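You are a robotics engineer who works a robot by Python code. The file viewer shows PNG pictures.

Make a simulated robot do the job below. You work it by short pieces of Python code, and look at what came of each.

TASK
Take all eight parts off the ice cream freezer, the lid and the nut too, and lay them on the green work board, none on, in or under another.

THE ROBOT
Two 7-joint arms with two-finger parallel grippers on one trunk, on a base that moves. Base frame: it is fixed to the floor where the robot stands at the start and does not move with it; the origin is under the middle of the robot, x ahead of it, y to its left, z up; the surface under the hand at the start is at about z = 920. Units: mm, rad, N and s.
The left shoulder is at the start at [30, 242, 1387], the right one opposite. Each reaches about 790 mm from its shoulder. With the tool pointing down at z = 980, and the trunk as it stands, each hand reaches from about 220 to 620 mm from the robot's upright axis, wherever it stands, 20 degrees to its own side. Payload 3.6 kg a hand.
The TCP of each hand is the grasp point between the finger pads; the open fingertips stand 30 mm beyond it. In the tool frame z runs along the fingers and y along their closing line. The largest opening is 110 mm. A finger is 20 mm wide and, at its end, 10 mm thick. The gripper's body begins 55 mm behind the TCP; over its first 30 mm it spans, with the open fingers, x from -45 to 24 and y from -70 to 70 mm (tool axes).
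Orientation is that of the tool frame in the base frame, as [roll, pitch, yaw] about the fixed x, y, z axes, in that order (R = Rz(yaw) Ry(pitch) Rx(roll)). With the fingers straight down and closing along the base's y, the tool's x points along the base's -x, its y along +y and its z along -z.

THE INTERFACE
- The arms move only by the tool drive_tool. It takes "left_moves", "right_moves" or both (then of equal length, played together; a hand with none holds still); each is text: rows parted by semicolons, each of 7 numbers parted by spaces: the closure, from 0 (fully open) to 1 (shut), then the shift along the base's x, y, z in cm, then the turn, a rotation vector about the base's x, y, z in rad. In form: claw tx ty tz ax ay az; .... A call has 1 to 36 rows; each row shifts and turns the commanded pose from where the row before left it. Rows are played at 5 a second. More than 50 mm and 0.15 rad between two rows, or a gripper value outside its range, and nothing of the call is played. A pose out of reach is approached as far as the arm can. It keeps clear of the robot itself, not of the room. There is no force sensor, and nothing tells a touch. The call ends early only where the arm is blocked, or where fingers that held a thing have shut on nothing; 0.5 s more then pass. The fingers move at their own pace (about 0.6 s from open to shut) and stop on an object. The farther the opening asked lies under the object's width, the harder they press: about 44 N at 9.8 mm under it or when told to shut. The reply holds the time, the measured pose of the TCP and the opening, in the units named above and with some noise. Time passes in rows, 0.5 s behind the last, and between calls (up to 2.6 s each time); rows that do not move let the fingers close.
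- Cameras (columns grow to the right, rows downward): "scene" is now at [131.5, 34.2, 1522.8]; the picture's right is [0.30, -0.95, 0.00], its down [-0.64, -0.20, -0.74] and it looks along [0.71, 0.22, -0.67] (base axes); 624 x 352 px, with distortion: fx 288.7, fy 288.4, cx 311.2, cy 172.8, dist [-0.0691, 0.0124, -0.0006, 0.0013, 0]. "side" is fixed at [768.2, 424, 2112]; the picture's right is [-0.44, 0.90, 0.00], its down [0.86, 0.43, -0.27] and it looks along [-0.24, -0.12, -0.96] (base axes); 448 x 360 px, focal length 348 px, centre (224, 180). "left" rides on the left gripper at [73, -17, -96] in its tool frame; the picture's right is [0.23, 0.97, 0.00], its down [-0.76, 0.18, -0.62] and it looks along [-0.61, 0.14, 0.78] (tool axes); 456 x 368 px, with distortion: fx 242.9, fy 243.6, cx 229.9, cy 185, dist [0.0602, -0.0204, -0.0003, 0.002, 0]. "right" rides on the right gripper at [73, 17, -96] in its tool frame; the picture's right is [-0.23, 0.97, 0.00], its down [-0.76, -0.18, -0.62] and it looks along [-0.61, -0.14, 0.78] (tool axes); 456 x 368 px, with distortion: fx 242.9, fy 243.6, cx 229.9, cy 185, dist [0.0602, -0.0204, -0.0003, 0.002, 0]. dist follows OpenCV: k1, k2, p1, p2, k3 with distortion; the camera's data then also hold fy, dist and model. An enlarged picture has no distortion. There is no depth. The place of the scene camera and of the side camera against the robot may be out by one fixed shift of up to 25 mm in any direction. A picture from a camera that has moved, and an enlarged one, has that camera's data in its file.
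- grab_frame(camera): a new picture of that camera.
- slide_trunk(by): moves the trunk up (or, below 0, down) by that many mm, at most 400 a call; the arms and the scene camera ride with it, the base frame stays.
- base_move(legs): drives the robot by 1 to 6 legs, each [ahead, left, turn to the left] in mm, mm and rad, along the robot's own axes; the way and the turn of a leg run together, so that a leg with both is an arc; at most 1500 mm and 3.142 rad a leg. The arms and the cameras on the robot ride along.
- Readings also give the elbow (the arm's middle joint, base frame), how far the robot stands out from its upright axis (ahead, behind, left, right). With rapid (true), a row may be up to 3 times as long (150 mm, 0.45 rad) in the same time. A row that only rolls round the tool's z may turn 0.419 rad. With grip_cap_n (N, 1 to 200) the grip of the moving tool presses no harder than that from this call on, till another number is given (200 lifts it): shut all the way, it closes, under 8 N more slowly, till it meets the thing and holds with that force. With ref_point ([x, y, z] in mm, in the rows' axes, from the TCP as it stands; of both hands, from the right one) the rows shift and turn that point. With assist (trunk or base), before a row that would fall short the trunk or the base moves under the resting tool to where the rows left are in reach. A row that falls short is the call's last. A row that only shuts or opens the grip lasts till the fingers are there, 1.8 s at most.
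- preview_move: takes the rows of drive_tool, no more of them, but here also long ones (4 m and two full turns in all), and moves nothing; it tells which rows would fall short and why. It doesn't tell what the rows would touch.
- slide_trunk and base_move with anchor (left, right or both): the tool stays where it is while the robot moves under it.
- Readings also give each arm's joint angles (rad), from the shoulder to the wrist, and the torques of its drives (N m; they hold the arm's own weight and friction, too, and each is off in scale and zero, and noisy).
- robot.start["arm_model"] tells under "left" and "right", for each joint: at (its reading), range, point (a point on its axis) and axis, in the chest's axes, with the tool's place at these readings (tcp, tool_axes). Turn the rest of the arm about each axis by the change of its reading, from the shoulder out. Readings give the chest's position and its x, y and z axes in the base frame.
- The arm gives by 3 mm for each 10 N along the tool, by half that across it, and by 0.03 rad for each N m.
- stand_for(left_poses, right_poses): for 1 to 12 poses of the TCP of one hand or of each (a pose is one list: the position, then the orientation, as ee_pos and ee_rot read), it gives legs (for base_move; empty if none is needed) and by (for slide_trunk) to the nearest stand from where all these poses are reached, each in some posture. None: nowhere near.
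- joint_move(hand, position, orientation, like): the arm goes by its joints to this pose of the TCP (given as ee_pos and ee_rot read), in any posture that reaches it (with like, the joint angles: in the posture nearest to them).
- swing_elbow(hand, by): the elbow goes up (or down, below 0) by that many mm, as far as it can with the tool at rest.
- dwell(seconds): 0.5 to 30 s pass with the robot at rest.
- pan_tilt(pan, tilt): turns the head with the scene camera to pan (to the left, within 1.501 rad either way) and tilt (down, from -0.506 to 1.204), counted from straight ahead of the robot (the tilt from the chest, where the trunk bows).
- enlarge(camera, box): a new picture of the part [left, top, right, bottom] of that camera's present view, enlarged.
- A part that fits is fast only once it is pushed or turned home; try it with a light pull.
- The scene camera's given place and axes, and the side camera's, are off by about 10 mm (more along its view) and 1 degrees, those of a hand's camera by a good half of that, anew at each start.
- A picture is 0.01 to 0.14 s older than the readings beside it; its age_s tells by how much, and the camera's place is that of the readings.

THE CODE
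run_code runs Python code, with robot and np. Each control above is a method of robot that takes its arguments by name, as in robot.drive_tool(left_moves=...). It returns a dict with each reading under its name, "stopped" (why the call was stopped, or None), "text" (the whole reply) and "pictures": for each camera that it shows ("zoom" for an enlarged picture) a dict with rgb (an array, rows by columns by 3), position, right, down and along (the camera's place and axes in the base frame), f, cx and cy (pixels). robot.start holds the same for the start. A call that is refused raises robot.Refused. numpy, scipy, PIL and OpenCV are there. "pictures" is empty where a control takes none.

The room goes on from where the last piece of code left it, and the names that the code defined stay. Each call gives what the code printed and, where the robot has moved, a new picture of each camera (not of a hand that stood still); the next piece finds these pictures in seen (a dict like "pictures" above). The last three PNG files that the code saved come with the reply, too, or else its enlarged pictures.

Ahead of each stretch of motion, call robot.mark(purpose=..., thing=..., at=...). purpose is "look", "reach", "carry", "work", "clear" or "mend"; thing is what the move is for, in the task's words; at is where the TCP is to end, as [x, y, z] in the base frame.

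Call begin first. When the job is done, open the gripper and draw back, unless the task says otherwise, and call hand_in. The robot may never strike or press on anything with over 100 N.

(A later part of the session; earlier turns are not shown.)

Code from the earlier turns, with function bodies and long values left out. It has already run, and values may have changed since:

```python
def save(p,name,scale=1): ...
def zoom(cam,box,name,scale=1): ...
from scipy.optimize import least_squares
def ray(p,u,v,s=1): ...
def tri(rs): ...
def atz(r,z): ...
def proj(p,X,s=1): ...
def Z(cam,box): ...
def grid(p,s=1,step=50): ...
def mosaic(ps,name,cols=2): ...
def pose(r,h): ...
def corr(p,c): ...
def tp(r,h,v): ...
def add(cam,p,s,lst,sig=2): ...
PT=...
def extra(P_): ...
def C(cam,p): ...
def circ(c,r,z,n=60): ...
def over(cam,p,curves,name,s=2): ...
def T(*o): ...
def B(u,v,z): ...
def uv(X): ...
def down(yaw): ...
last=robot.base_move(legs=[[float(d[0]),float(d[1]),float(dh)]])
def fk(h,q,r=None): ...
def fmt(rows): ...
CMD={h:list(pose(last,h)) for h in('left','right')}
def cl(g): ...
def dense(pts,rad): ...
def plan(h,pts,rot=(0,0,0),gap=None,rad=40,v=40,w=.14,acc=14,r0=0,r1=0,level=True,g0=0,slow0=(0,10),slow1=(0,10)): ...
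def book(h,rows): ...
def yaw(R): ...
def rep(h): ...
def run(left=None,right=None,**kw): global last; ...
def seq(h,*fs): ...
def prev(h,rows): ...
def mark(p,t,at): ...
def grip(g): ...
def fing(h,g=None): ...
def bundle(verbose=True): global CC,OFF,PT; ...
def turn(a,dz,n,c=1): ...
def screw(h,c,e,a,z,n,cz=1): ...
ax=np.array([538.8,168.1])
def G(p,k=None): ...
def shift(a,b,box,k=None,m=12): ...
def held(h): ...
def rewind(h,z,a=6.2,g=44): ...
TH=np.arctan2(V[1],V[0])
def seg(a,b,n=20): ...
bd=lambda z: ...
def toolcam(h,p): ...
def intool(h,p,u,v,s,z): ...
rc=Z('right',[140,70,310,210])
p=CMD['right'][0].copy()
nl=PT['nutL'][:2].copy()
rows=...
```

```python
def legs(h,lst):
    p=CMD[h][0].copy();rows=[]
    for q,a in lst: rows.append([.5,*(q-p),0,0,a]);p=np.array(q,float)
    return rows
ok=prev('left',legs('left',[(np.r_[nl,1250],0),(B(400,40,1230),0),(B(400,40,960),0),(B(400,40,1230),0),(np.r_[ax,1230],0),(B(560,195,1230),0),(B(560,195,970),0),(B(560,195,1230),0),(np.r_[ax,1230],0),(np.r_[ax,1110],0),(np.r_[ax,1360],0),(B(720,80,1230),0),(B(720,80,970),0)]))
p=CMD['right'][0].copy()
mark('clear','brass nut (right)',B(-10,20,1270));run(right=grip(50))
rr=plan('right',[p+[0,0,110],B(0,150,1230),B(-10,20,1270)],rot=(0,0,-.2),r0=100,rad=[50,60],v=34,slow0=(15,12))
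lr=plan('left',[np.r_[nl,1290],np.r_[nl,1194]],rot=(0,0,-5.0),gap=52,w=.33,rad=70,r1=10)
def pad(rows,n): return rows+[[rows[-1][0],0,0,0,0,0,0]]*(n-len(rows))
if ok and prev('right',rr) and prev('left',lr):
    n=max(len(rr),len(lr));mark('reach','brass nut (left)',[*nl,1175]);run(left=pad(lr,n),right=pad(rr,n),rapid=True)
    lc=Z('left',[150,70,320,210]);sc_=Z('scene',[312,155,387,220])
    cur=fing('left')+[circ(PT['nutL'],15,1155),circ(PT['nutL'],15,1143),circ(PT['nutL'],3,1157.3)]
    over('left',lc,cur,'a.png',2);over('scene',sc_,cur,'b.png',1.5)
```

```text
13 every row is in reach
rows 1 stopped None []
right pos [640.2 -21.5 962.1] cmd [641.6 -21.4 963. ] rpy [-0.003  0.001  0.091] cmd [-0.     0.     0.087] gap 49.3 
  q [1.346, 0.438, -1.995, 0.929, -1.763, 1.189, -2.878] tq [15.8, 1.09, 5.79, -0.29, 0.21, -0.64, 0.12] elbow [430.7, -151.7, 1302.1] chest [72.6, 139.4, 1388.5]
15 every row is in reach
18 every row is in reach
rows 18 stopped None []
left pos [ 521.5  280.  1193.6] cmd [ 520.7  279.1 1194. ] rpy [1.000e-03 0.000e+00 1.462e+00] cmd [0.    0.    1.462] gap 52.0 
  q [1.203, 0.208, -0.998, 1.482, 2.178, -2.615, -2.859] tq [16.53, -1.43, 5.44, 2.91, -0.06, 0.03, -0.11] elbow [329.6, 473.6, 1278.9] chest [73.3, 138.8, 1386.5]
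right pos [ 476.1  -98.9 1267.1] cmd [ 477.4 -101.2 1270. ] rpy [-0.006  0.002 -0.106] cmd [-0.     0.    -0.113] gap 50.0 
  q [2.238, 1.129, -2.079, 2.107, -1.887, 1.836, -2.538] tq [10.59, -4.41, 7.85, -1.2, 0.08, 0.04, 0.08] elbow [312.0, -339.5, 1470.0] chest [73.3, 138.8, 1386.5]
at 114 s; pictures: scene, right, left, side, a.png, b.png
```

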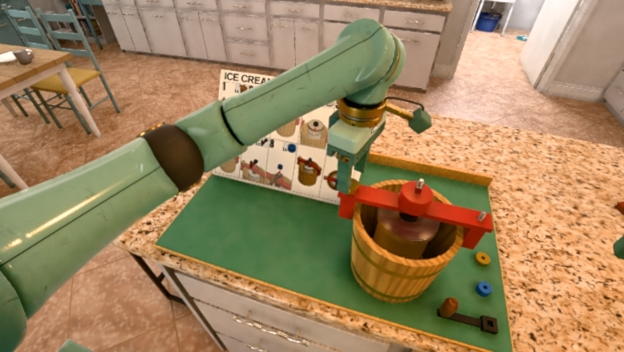

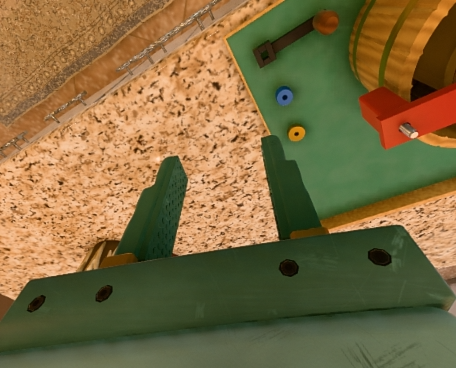

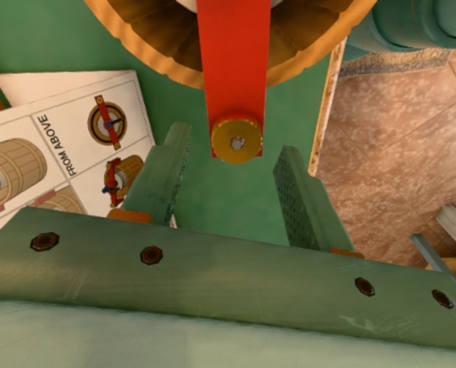

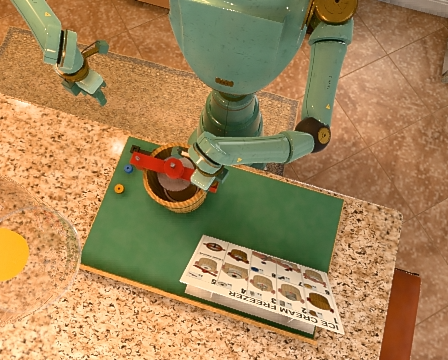

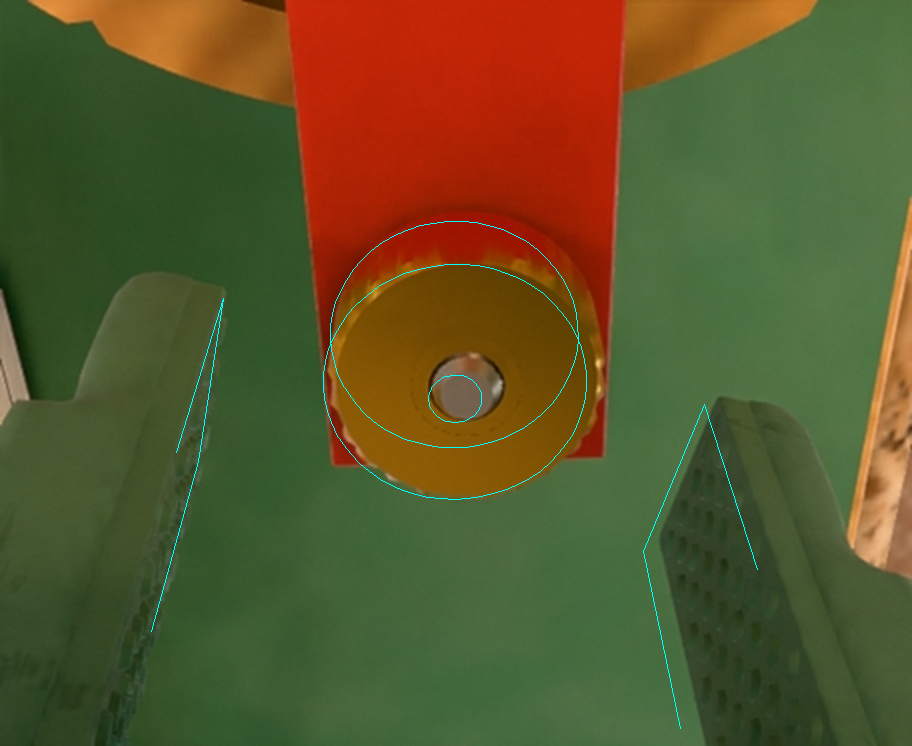

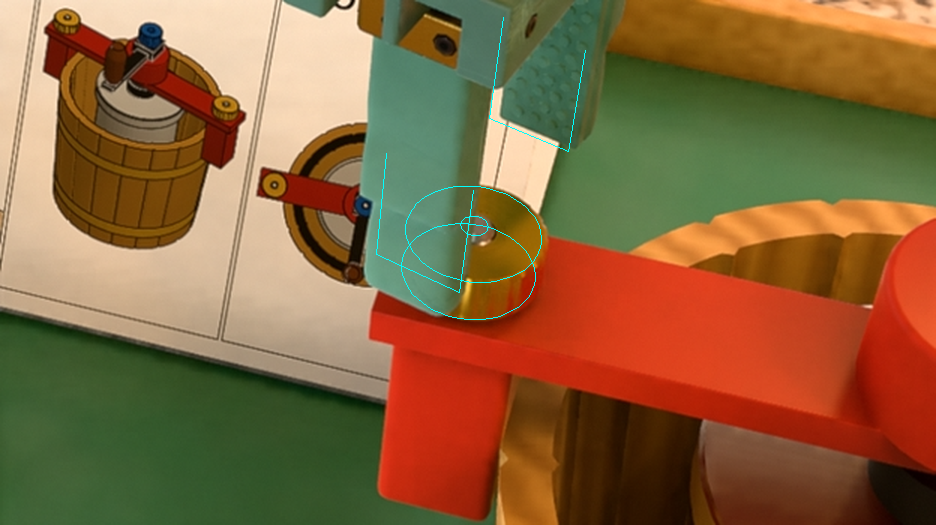

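```python
a_,b_,c_=intool('left',lc,225,290,2,30),intool('left',lc,716,397,2,30),intool('left',lc,659,536,2,30)
st=intool('left',lc,463,396,2,1193.8-1157.3);print(a_,b_,c_,st)
off=np.array([st[0]-(b_[0]+c_[0])/2,st[1]-(a_[1]+b_[1])/2,0]);print(off)
assert np.abs(off).max()<3
nl=nl+CMD['left'][1].apply(off)[:2]
run(left=seq('left',lambda:plan('left',[np.r_[nl,1175.5]],v=10),lambda:grip(0)))
if 28<last['left_finger_gap']<33 and prev('left',turn(6.5,1.3,16)):
    mark('work','brass nut (left)',[*nl,1183])
    run(left=turn(6.5,1.3,16));print('held',held('left'))
lc=Z('left',[150,70,320,210]);sc_=Z('scene',[312,155,387,220]);save(lc,'a.png',1.5);save(sc_,'b.png',1.5)
```

```text
[  9.3 -26.5  30. ] [ 9.3 26.7 30. ] [-9.4 26.8 30. ] [-0.4  1.1 36.5]
[-0.35  1.    0.  ]
rows 4 stopped None []
left pos [ 520.4  278.4 1175.3] cmd [ 519.7  279.6 1175.5] rpy [0.002 0.002 1.46 ] cmd [ 0.    -0.     1.462] gap 30.9 
  q [1.136, 0.188, -0.956, 1.484, 2.124, -2.641, -2.869] tq [16.3, -1.18, 4.86, 3.18, 0.0, 0.02, 0.0] elbow [323.4, 463.9, 1263.1] chest [73.0, 138.7, 1386.6]
16 every row is in reach
rows 16 stopped None []
left pos [ 519.4  278.2 1176.5] cmd [ 519.7  279.6 1176.8] rpy [1.000e-03 3.000e-03 1.675e+00] cmd [ 0.    -0.     1.678] gap 30.9 
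  q [1.915, 0.229, -2.094, 1.487, 2.34, -1.382, 2.99] tq [19.12, 1.71, 7.18, -2.61, -0.18, 0.12, -0.03] elbow [336.5, 480.6, 1470.1] chest [72.9, 140.2, 1387.6]
held 0.2999999999992724
at 119 s; pictures: scene, left, side, a.png, b.png
```

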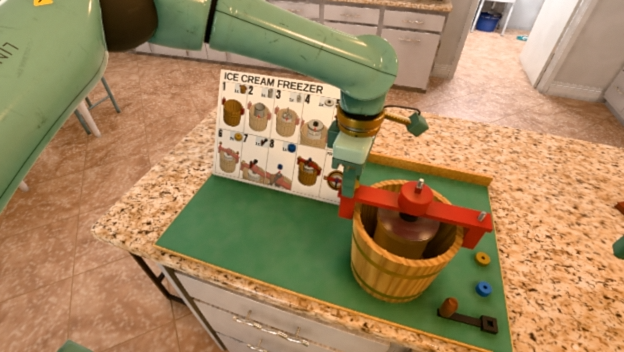

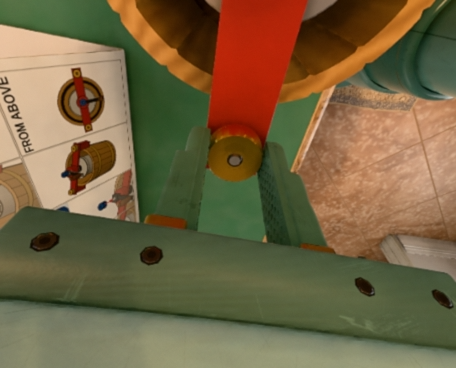

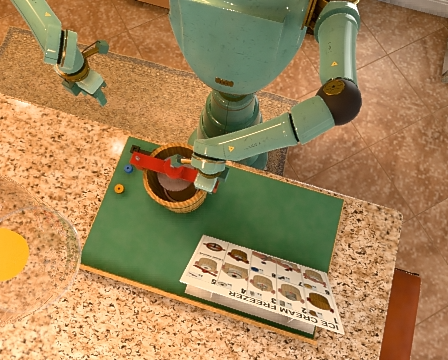

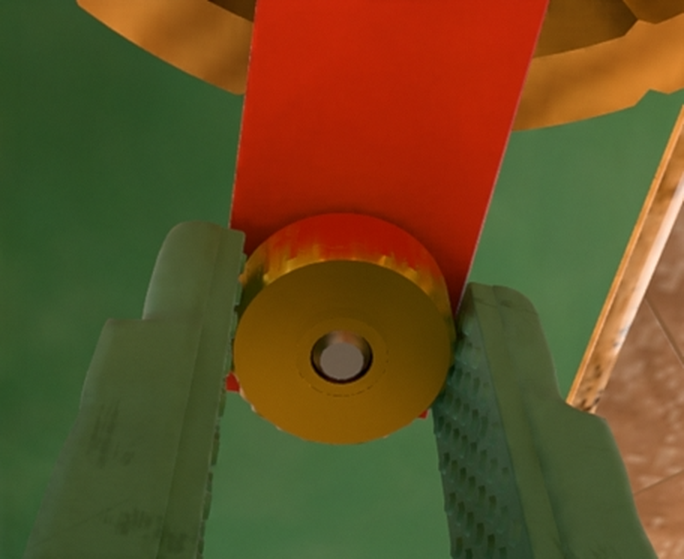

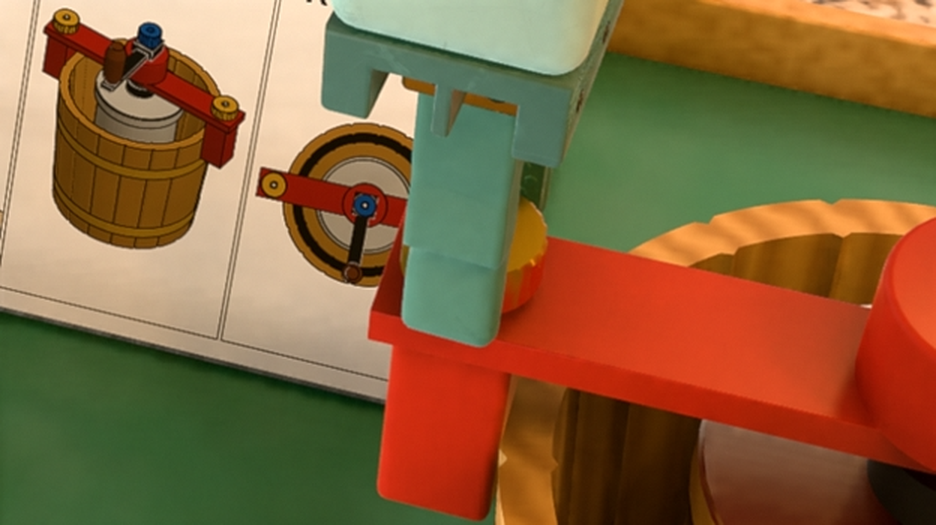

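```python
for k in range(3):
    rows=grip(46)+turn(-6.5,0,16,cl(46))+grip(0)+turn(6.5,1.3 if k<2 else 3,16)+([[1,0,0,3,0,0,0]] if k==2 else [])
    run(left=rows);print('held',held('left'))
    if last['stopped'] or last['left_finger_gap']<28: break
lc=Z('left',[150,70,320,210]);sc_=Z('scene',[312,155,387,220]);save(lc,'a.png',1.5);save(sc_,'b.png',1.5)
```

```text
rows 34 stopped None []
left pos [ 519.9  278.6 1179.7] cmd [ 519.7  279.6 1178.1] rpy [0.004 0.    1.679] cmd [ 0.    -0.     1.678] gap 30.4 
  q [1.93, 0.223, -2.101, 1.485, 2.36, -1.388, 2.99] tq [17.74, 0.86, 5.89, -2.48, -0.15, 0.26, -0.04] elbow [333.1, 476.8, 1470.8] chest [73.2, 138.7, 1384.6]
held -1.6000000000015007
rows 34 stopped None []
left pos [ 521.1  280.  1178.9] cmd [ 519.7  279.6 1179.4] rpy [ 0.003 -0.     1.675] cmd [ 0.    -0.     1.678] gap 29.9 
  q [1.929, 0.223, -2.103, 1.489, 2.354, -1.382, 2.986] tq [18.93, 0.69, 6.87, -2.35, 0.06, 0.38, -0.05] elbow [335.0, 475.0, 1474.9] chest [73.5, 140.4, 1386.5]
held 0.49999999999772626
rows 35 stopped None []
left pos [ 519.2  278.8 1188.1] cmd [ 519.7  279.6 1185.4] rpy [ 3.000e-03 -1.000e-03  1.673e+00] cmd [ 0.    -0.     1.678] gap 30.8 
  q [1.991, 0.194, -2.175, 1.492, 2.417, -1.328, 2.937] tq [16.41, 1.89, 5.13, -1.92, 0.25, 0.0, -0.02] elbow [332.5, 470.1, 1492.9] chest [73.4, 140.1, 1386.3]
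held -2.700000000002092
at 144 s; pictures: scene, left, side, a.png, b.png
```

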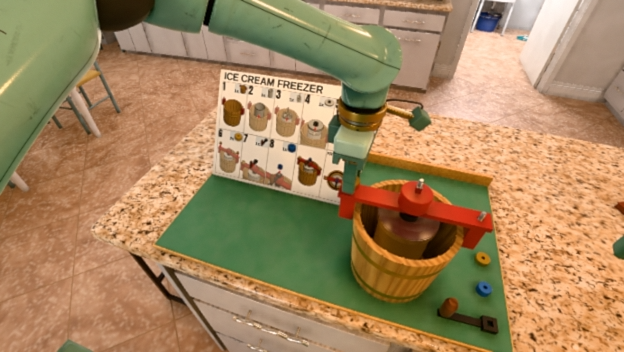

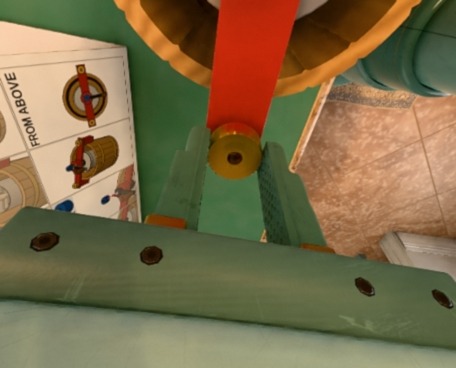

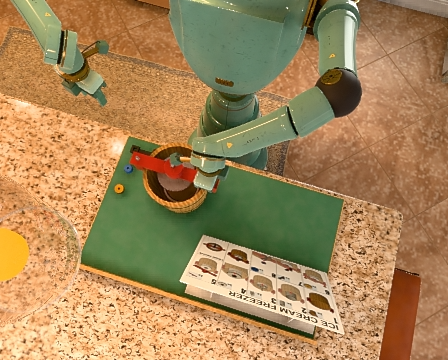

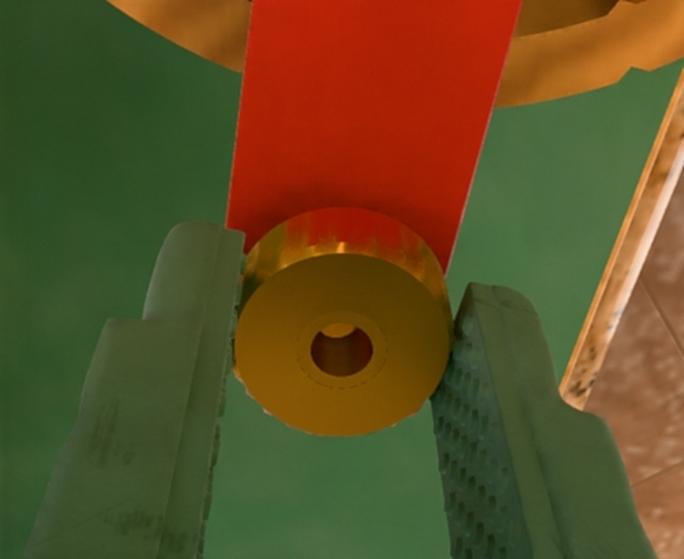

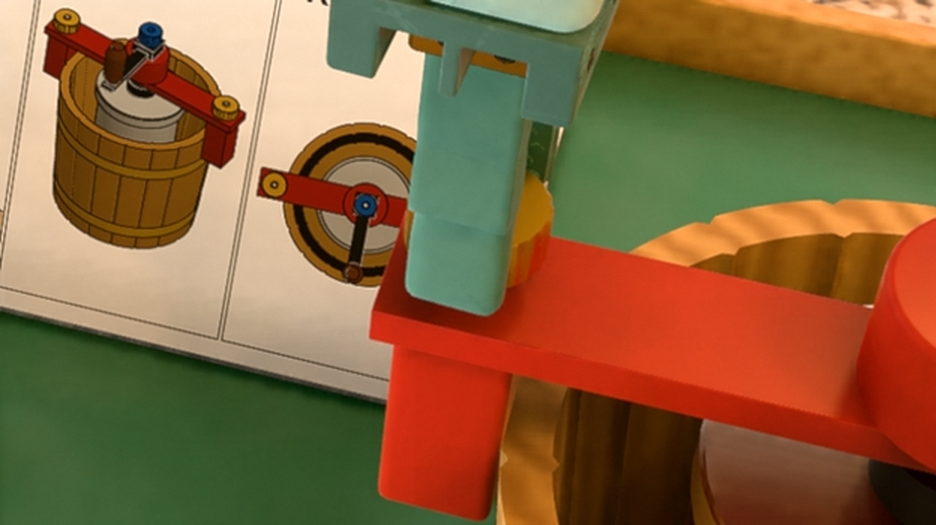

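```python
for z in(18,20,22): print(z,intool('left',lc,341,349,1.5,z))
p=CMD['left'][0].copy();y0=yaw(CMD['left'][1])[2]
rows=plan('left',[p+[0,0,45],B(422,36,1220),B(422,36,963)],rot=(0,0,TH-y0),r0=10,r1=170,w=.26,rad=[26,45],v=38,acc=12,slow0=(14,7),slow1=(14,7))
if prev('left',rows):
    mark('carry','brass nut (left)',B(422,36,963));run(left=rows,rapid=True)
```

```text
18 [ 1.6 -0.5 18. ]
20 [ 0.4 -0.2 20. ]
22 [-0.8  0.2 22. ]
17 every row is in reach
rows 17 stopped None []
left pos [423.6 328.6 966. ] cmd [422.8 327.6 963. ] rpy [0.002 0.    0.16 ] cmd [ 0.    -0.     0.164] gap 30.8 
  q [1.384, 0.459, -2.054, 1.695, 1.606, -1.222, 1.688] tq [13.12, 1.02, 5.23, 0.84, -0.09, 0.21, -0.1] elbow [306.8, 544.1, 1313.8] chest [74.0, 139.5, 1386.7]
at 148 s; pictures: scene, left, side
```

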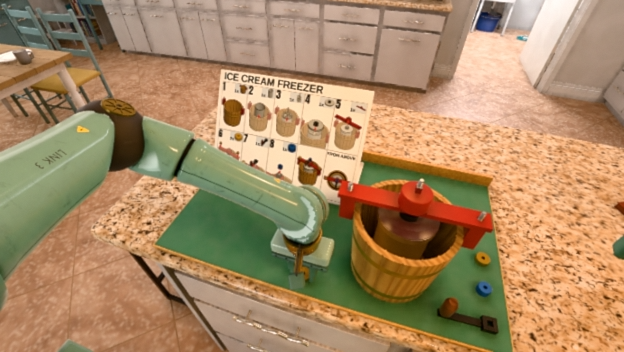

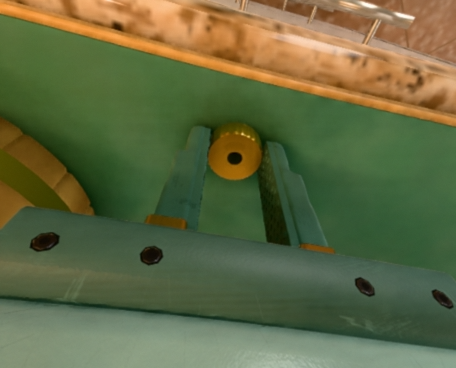

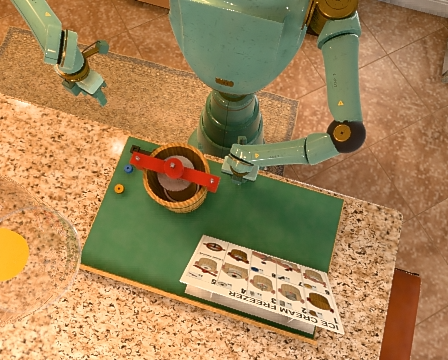

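```python
ax=PT['blue'][:2].copy();axl=ax+[-.7,.3]
p=CMD['left'][0].copy()
mark('clear','brass nut (left)',p+[0,0,60]);run(left=grip(50))
rows=plan('left',[np.r_[p[:2],1250],np.r_[axl,1272],np.r_[axl,1177]],gap=82,g0=230,rad=[60,32],v=45,slow0=(15,12),slow1=(25,14))
if prev('left',rows):
    mark('reach','frame',[*axl,1177]);run(left=rows)
lc=Z('left',[110,60,360,260]);sc_=Z('scene',[330,150,500,260]);save(lc,'a.png',1.5);over('scene',sc_,fing('left'),'b.png',1.5)
```

```text
rows 1 stopped None []
left pos [424.4 327.3 966. ] cmd [422.8 327.6 963. ] rpy [0.002 0.    0.16 ] cmd [ 0.    -0.     0.164] gap 49.9 
  q [1.381, 0.457, -2.054, 1.689, 1.604, -1.218, 1.686] tq [14.33, 0.5, 5.63, 1.51, -0.02, 0.11, -0.04] elbow [308.3, 543.7, 1309.2] chest [74.3, 139.4, 1386.6]
17 every row is in reach
rows 17 stopped None []
left pos [ 538.4  167.  1178.8] cmd [ 538.3  168.  1177. ] rpy [0.004 0.    0.16 ] cmd [ 0.    -0.     0.164] gap 81.8 
  q [1.761, -0.061, -1.887, 1.168, 2.33, -1.604, 1.63] tq [16.83, 1.78, 5.69, -1.35, -0.02, 0.18, -0.04] elbow [361.0, 388.8, 1428.1] chest [74.3, 139.3, 1386.6]
at 152 s; pictures: scene, left, side, a.png, b.png
```

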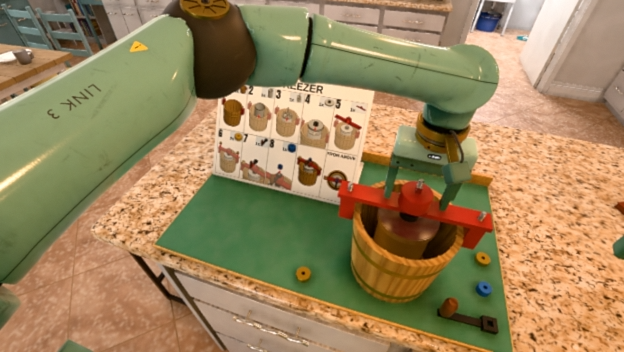

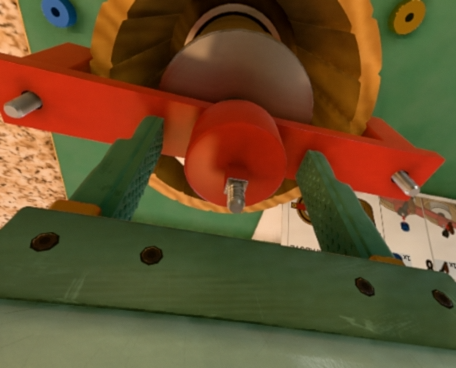

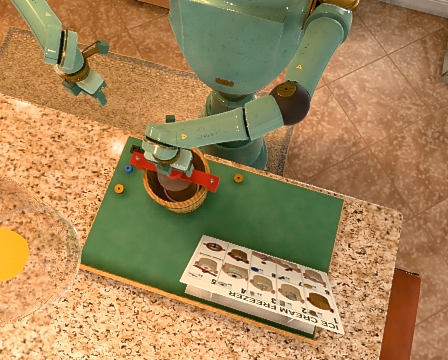

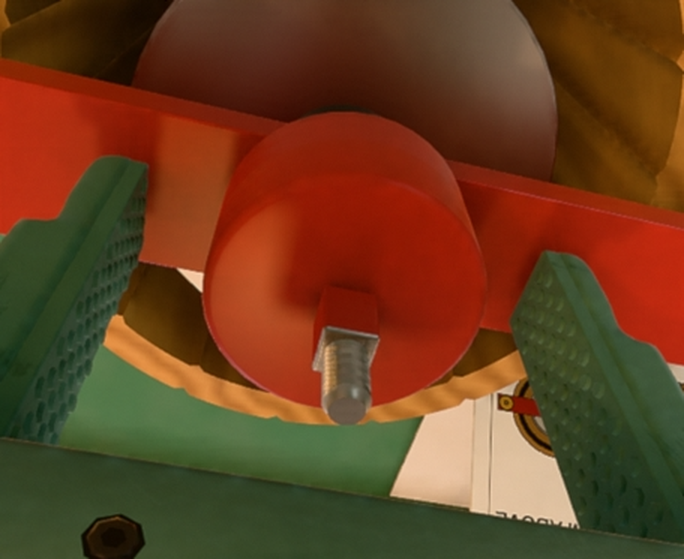

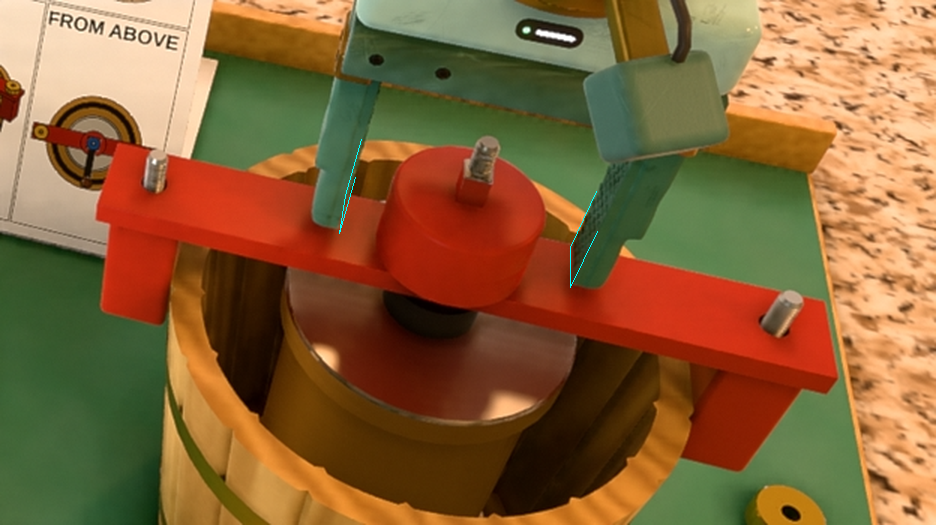

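```python
run(left=[[1,0,0,-1.5,0,0,0]]+grip(0))
if 50<last['left_finger_gap']<60:
    mark('carry','frame',B(490,210,976))
    run(left=plan('left',[CMD['left'][0]+[0,0,10]],v=5))
    if held('left')<4: run(left=plan('left',[CMD['left'][0]+[0,0,42]],v=10))
sc_=Z('scene',[330,130,520,260]);save(sc_,'a.png',1.8)
rc=Z('right',[330,0,456,160]);save(rc,'b.png',1.5)
```

```text
rows 2 stopped None []
left pos [ 538.8  167.  1178.5] cmd [ 538.3  168.  1175.5] rpy [0.004 0.    0.16 ] cmd [ 0.    -0.     0.164] gap 53.7 
  q [1.761, -0.061, -1.887, 1.168, 2.328, -1.604, 1.63] tq [14.64, 1.16, 4.59, -0.62, 0.23, -0.07, -0.08] elbow [361.0, 388.8, 1428.1] chest [74.5, 139.0, 1386.6]
rows 3 stopped None []
left pos [ 539.3  166.3 1186.5] cmd [ 538.3  168.  1185.5] rpy [0.004 0.002 0.16 ] cmd [ 0.    -0.     0.164] gap 53.7 
  q [1.773, -0.058, -1.881, 1.173, 2.342, -1.616, 1.637] tq [20.22, 2.64, 7.37, -1.91, 0.11, 0.05, -0.04] elbow [361.2, 388.4, 1432.9] chest [74.7, 139.5, 1387.7]
rows 5 stopped None []
left pos [ 537.4  167.  1229. ] cmd [ 538.3  168.  1227.5] rpy [0.004 0.002 0.159] cmd [ 0.    -0.     0.164] gap 53.7 
  q [1.848, -0.058, -1.847, 1.162, 2.435, -1.7, 1.658] tq [19.07, 2.36, 6.81, -2.65, 0.03, 0.07, -0.09] elbow [357.3, 388.6, 1452.9] chest [74.6, 139.3, 1387.7]
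at 156 s; pictures: scene, left, side, a.png, b.png
```

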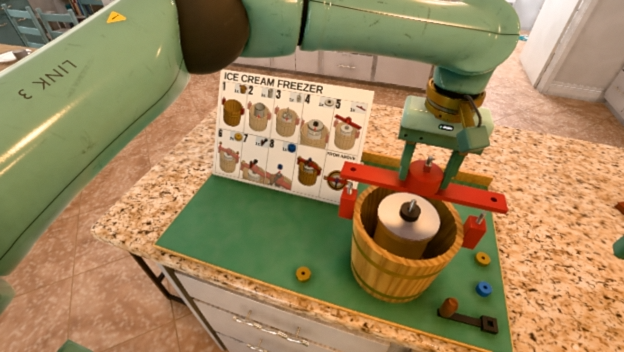

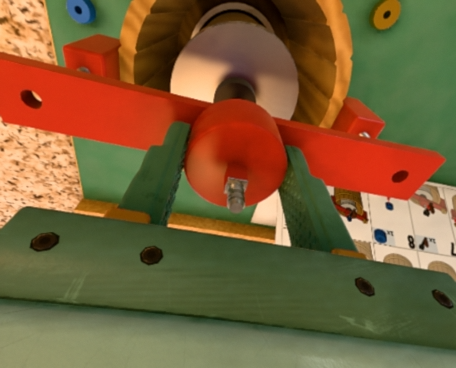

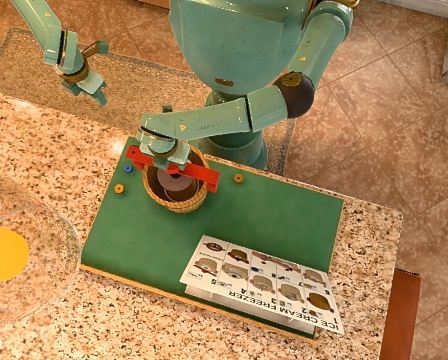

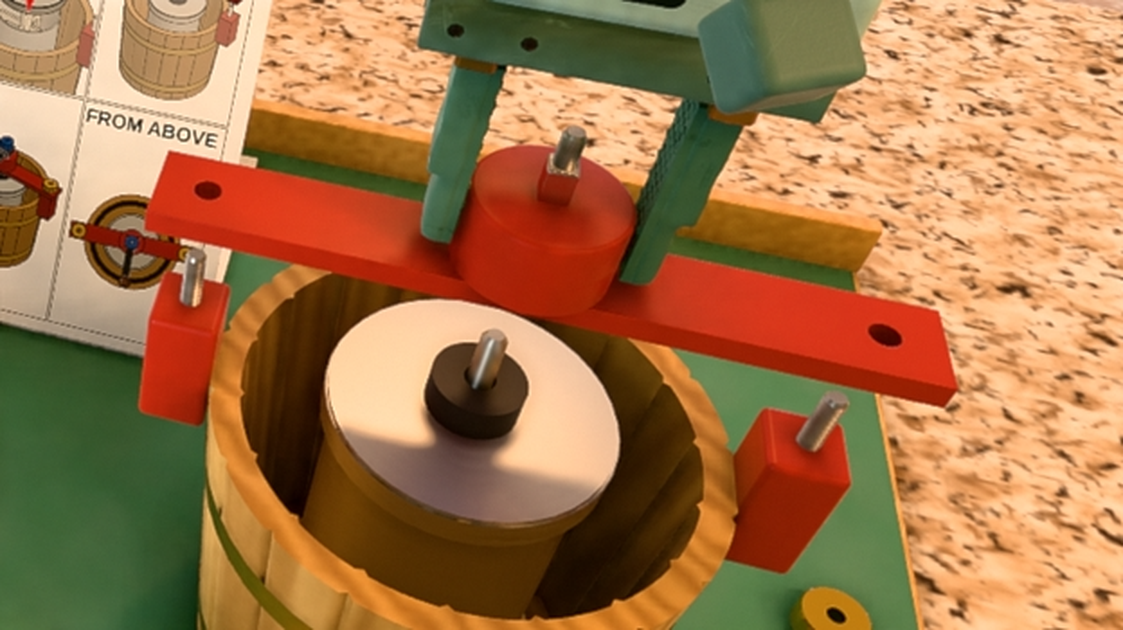

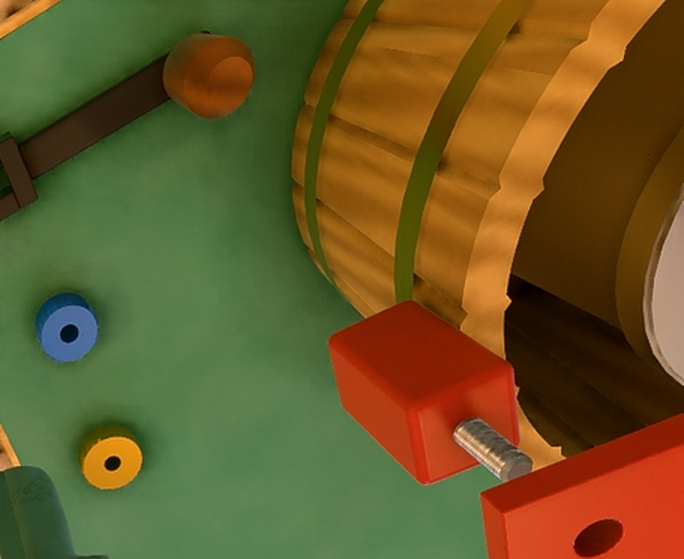

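```python
sp,dp=seen['scene'],seen['side']
cs={n:uv(T(('scene',sp,*a,1),('side',dp,*b,1))[0]) for n,a,b in(('topR',(374,91),(179,281)),('topL',(220,69),(347,334)),('botL',(212,173),(329,274)))};print(cs)
assert cs['topR'][1]>300 and cs['botL'][1]>245
p=CMD['left'][0].copy()
rows=plan('left',[p+[0,0,16],B(492,206,1240),B(492,206,975.5)],rad=[14,45],v=36,acc=10,slow1=(14,7))
if prev('left',rows): run(left=rows)
sc_=Z('scene',[330,160,500,280]);sd1=Z('side',[145,145,210,210]);save(sc_,'a.png',2);save(sd1,'b.png',2)
```

```text
{'topR': array([ 363.7,  407.6, 1196.2]), 'topL': array([ 786. ,  406.3, 1196.6]), 'botL': array([788. , 259.6, 936.7])}
20 every row is in reach
rows 20 stopped None []
left pos [578.9 423.3 979.3] cmd [579.1 424.4 975.5] rpy [0.004 0.    0.16 ] cmd [ 0.    -0.     0.164] gap 53.7 
  q [1.309, 0.297, -1.833, 0.829, 1.967, -1.337, 0.925] tq [20.34, -0.01, 4.58, -0.35, -0.09, 0.04, 0.18] elbow [324.8, 494.7, 1291.5] chest [72.9, 139.4, 1385.6]
at 160 s; pictures: scene, left, side, a.png, b.png
```

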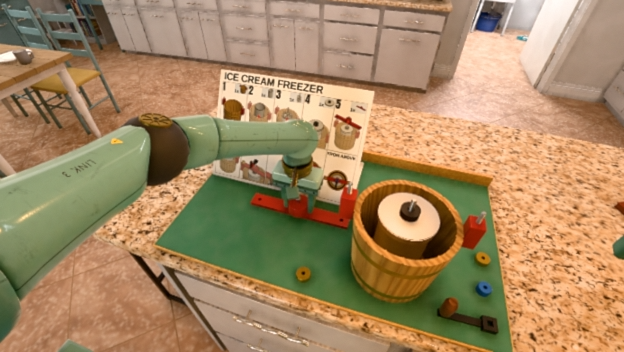

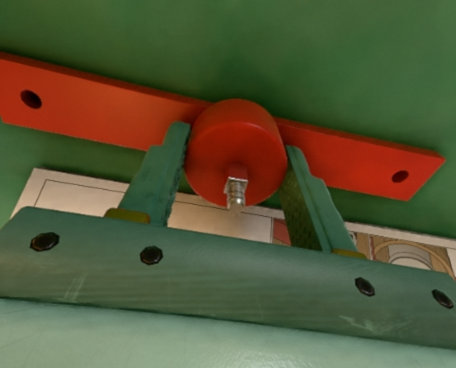

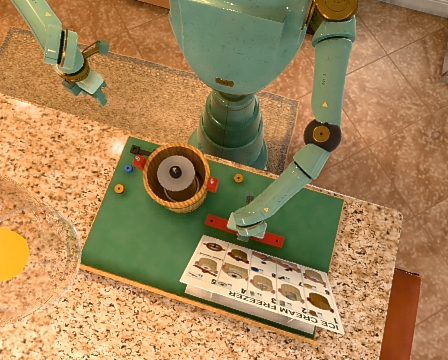

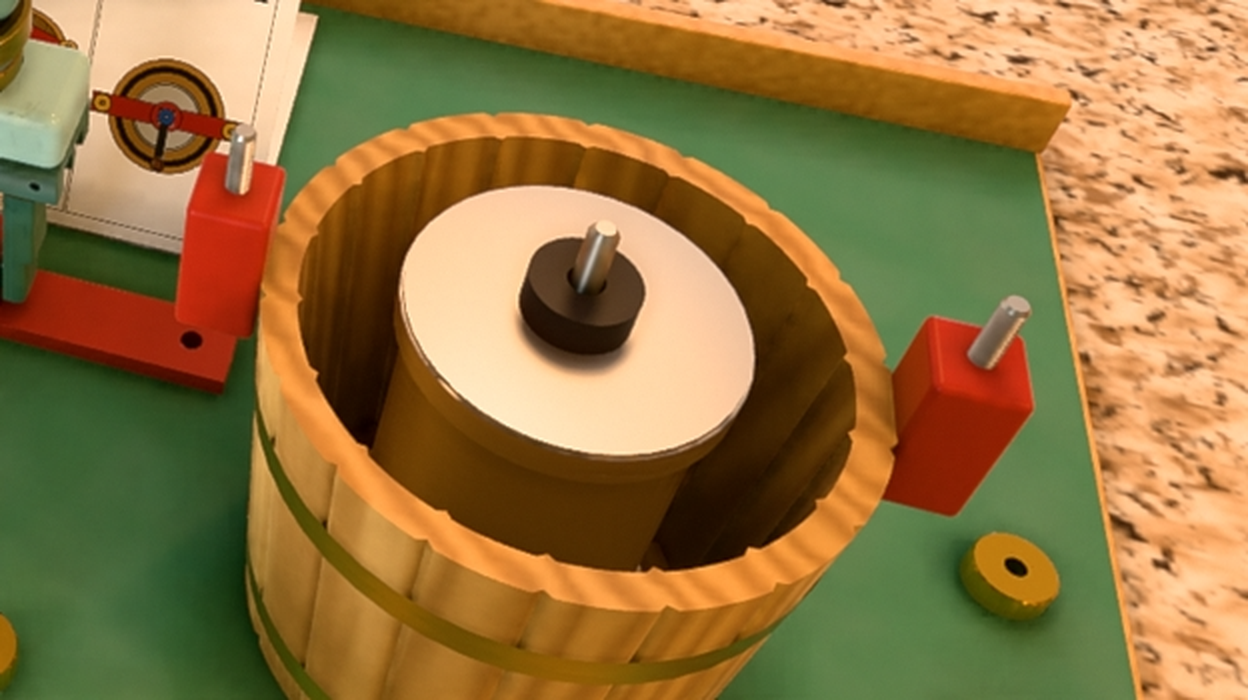

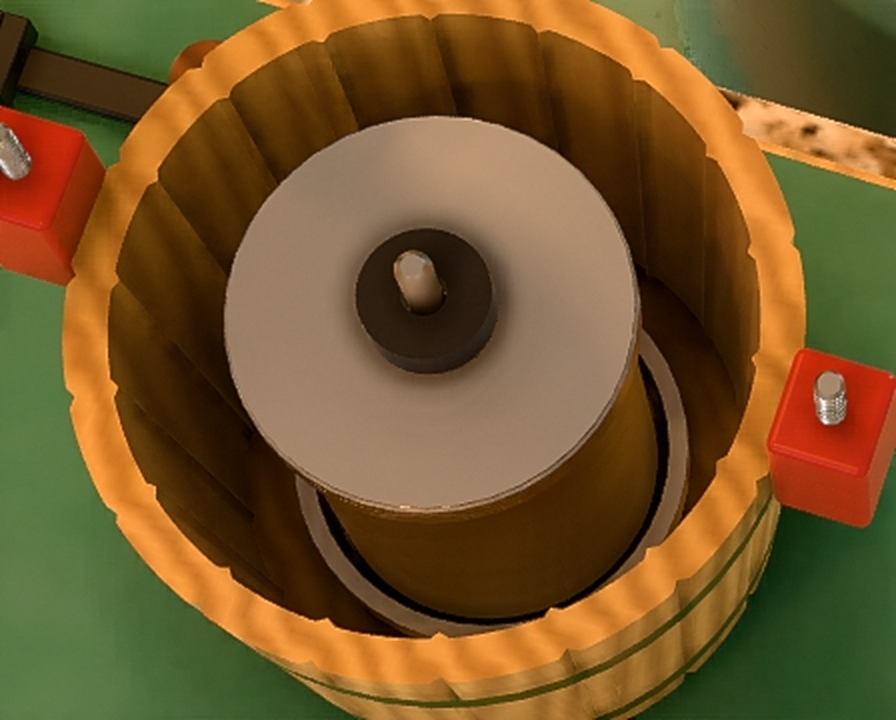

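```python
def fitcirc(obs,x0):
    rs=[ray(C(c,p),u,v,s) for c,p,s,l in obs for u,v in l]
    def f(x): return [np.linalg.norm((o+d*(x[2]-o[2])/d[2])[:2]-x[:2])-x[3] for o,d in rs]
    o=least_squares(f,x0);return o.x.round(1),np.abs(o.fun).max().round(1)
print('shaft top',T(('scene',sc_,604,228,2),('side',sd1,412,265,2)))
print('knob top',fitcirc([('scene',sc_,2,[(524,280),(645,290),(570,238),(590,325),(630,258)]),('side',sd1,2,[(355,295),(493,295),(425,227),(420,358)])],[539,168,1128,17]))
print('lid top',fitcirc([('scene',sc_,2,[(400,285),(535,185),(755,355),(620,456),(690,240),(460,400)]),('side',sd1,2,[(224,320),(440,115),(636,300),(410,507)])],[539,168,1111,55]))
print('tub rim in',fitcirc([('scene',sc_,2,[(300,280),(500,138),(856,400),(620,572),(740,225),(370,460)]),('side',sd1,2,[(108,330),(440,14),(760,320),(420,638)])],[539,168,1101,88]))
print('studL',T(('scene',sc_,244,129,2),('side',sd1,830,384,2)),PT['nutL'])
run(left=[[1,0,0,-2.5,0,0,0]])
```

```text
shaft top (array([ 538.8,  168. , 1151. ]), [0.4, 0.4])
knob top (array([ 538.7,  167.9, 1126.4,   18.2]), np.float64(1.1))
lid top (array([ 538.8,  167.8, 1111.2,   54.8]), np.float64(0.7))
tub rim in (array([ 538.9,  167.6, 1100.7,   87. ]), np.float64(2.4))
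studL (array([ 520.9,  278.8, 1158.3]), [0.1, 0.1]) [ 520.67865714  279.13712192 1157.0428496 ]
rows 1 stopped None []
left pos [579.  423.3 979.2] cmd [579.1 424.4 973. ] rpy [0.002 0.    0.159] cmd [ 0.    -0.     0.164] gap 53.7 
  q [1.307, 0.293, -1.829, 0.82, 1.967, -1.337, 0.918] tq [17.8, 0.23, 3.94, 0.02, 0.09, 0.22, 0.02] elbow [326.4, 495.1, 1288.9] chest [72.4, 139.0, 1387.3]
at 161 s; pictures: scene, side
```

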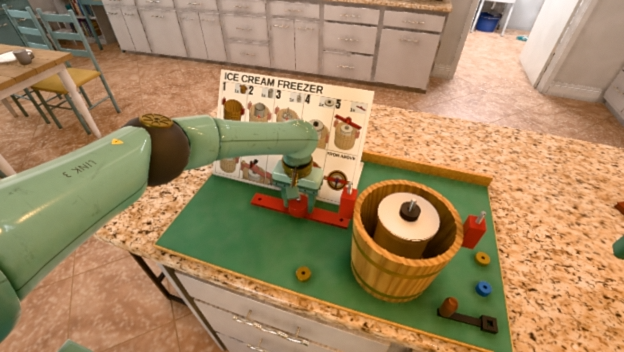

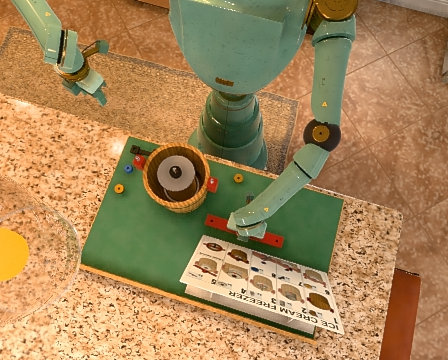

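```python
mark('clear','frame',CMD['left'][0]+[0,0,70]);run(left=[[cl(72),0,0,3,0,0,0]]+grip(72))
p=CMD['left'][0].copy();axl=np.array([538.5,168.6])
rows=plan('left',[np.r_[p[:2],1235],np.r_[axl,1235],np.r_[axl,1142.5]],rad=[70,35],v=45,slow0=(20,14),slow1=(20,12))
if prev('left',rows):
    mark('reach','lid',[*axl,1144]);run(left=rows+grip(0))
    if 32<last['left_finger_gap']<39:
        mark('carry','lid',B(706,178,978))
        run(left=plan('left',[CMD['left'][0]+[0,0,22]],v=7))
sc_=Z('scene',[330,160,500,280]);sd1=Z('side',[145,145,210,210]);lc=Z('left',[110,0,360,230]);save(sc_,'a.png',2);save(sd1,'b.png',1.5);save(lc,'c.png',1.5)
```

```text
rows 2 stopped None []
left pos [579.3 425.3 979.3] cmd [579.1 424.4 976. ] rpy [0.002 0.    0.159] cmd [ 0.    -0.     0.164] gap 71.7 
  q [1.306, 0.295, -1.829, 0.824, 1.965, -1.335, 0.92] tq [18.64, 1.01, 4.16, 0.17, -0.09, 0.17, -0.04] elbow [325.4, 494.3, 1291.1] chest [73.0, 138.3, 1386.7]
18 every row is in reach
rows 19 stopped None []
left pos [ 538.6  166.8 1144.9] cmd [ 538.5  168.6 1142.5] rpy [-0.    0.    0.16] cmd [ 0.    -0.     0.164] gap 35.1 
  q [1.686, -0.068, -1.899, 1.15, 2.251, -1.553, 1.613] tq [16.04, 0.36, 5.8, -1.14, 0.0, 0.22, -0.07] elbow [359.4, 385.7, 1406.1] chest [73.2, 139.7, 1388.4]
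rows 4 stopped None []
left pos [ 541.1  167.6 1167.4] cmd [ 538.5  168.6 1164.5] rpy [0.002 0.002 0.16 ] cmd [ 0.    -0.     0.164] gap 35.1 
  q [1.726, -0.061, -1.88, 1.157, 2.295, -1.597, 1.627] tq [20.02, 0.86, 7.4, -1.99, -0.07, 0.2, -0.1] elbow [360.8, 390.6, 1416.5] chest [74.6, 139.3, 1388.1]
at 167 s; pictures: scene, left, side, a.png, b.png, c.png
```

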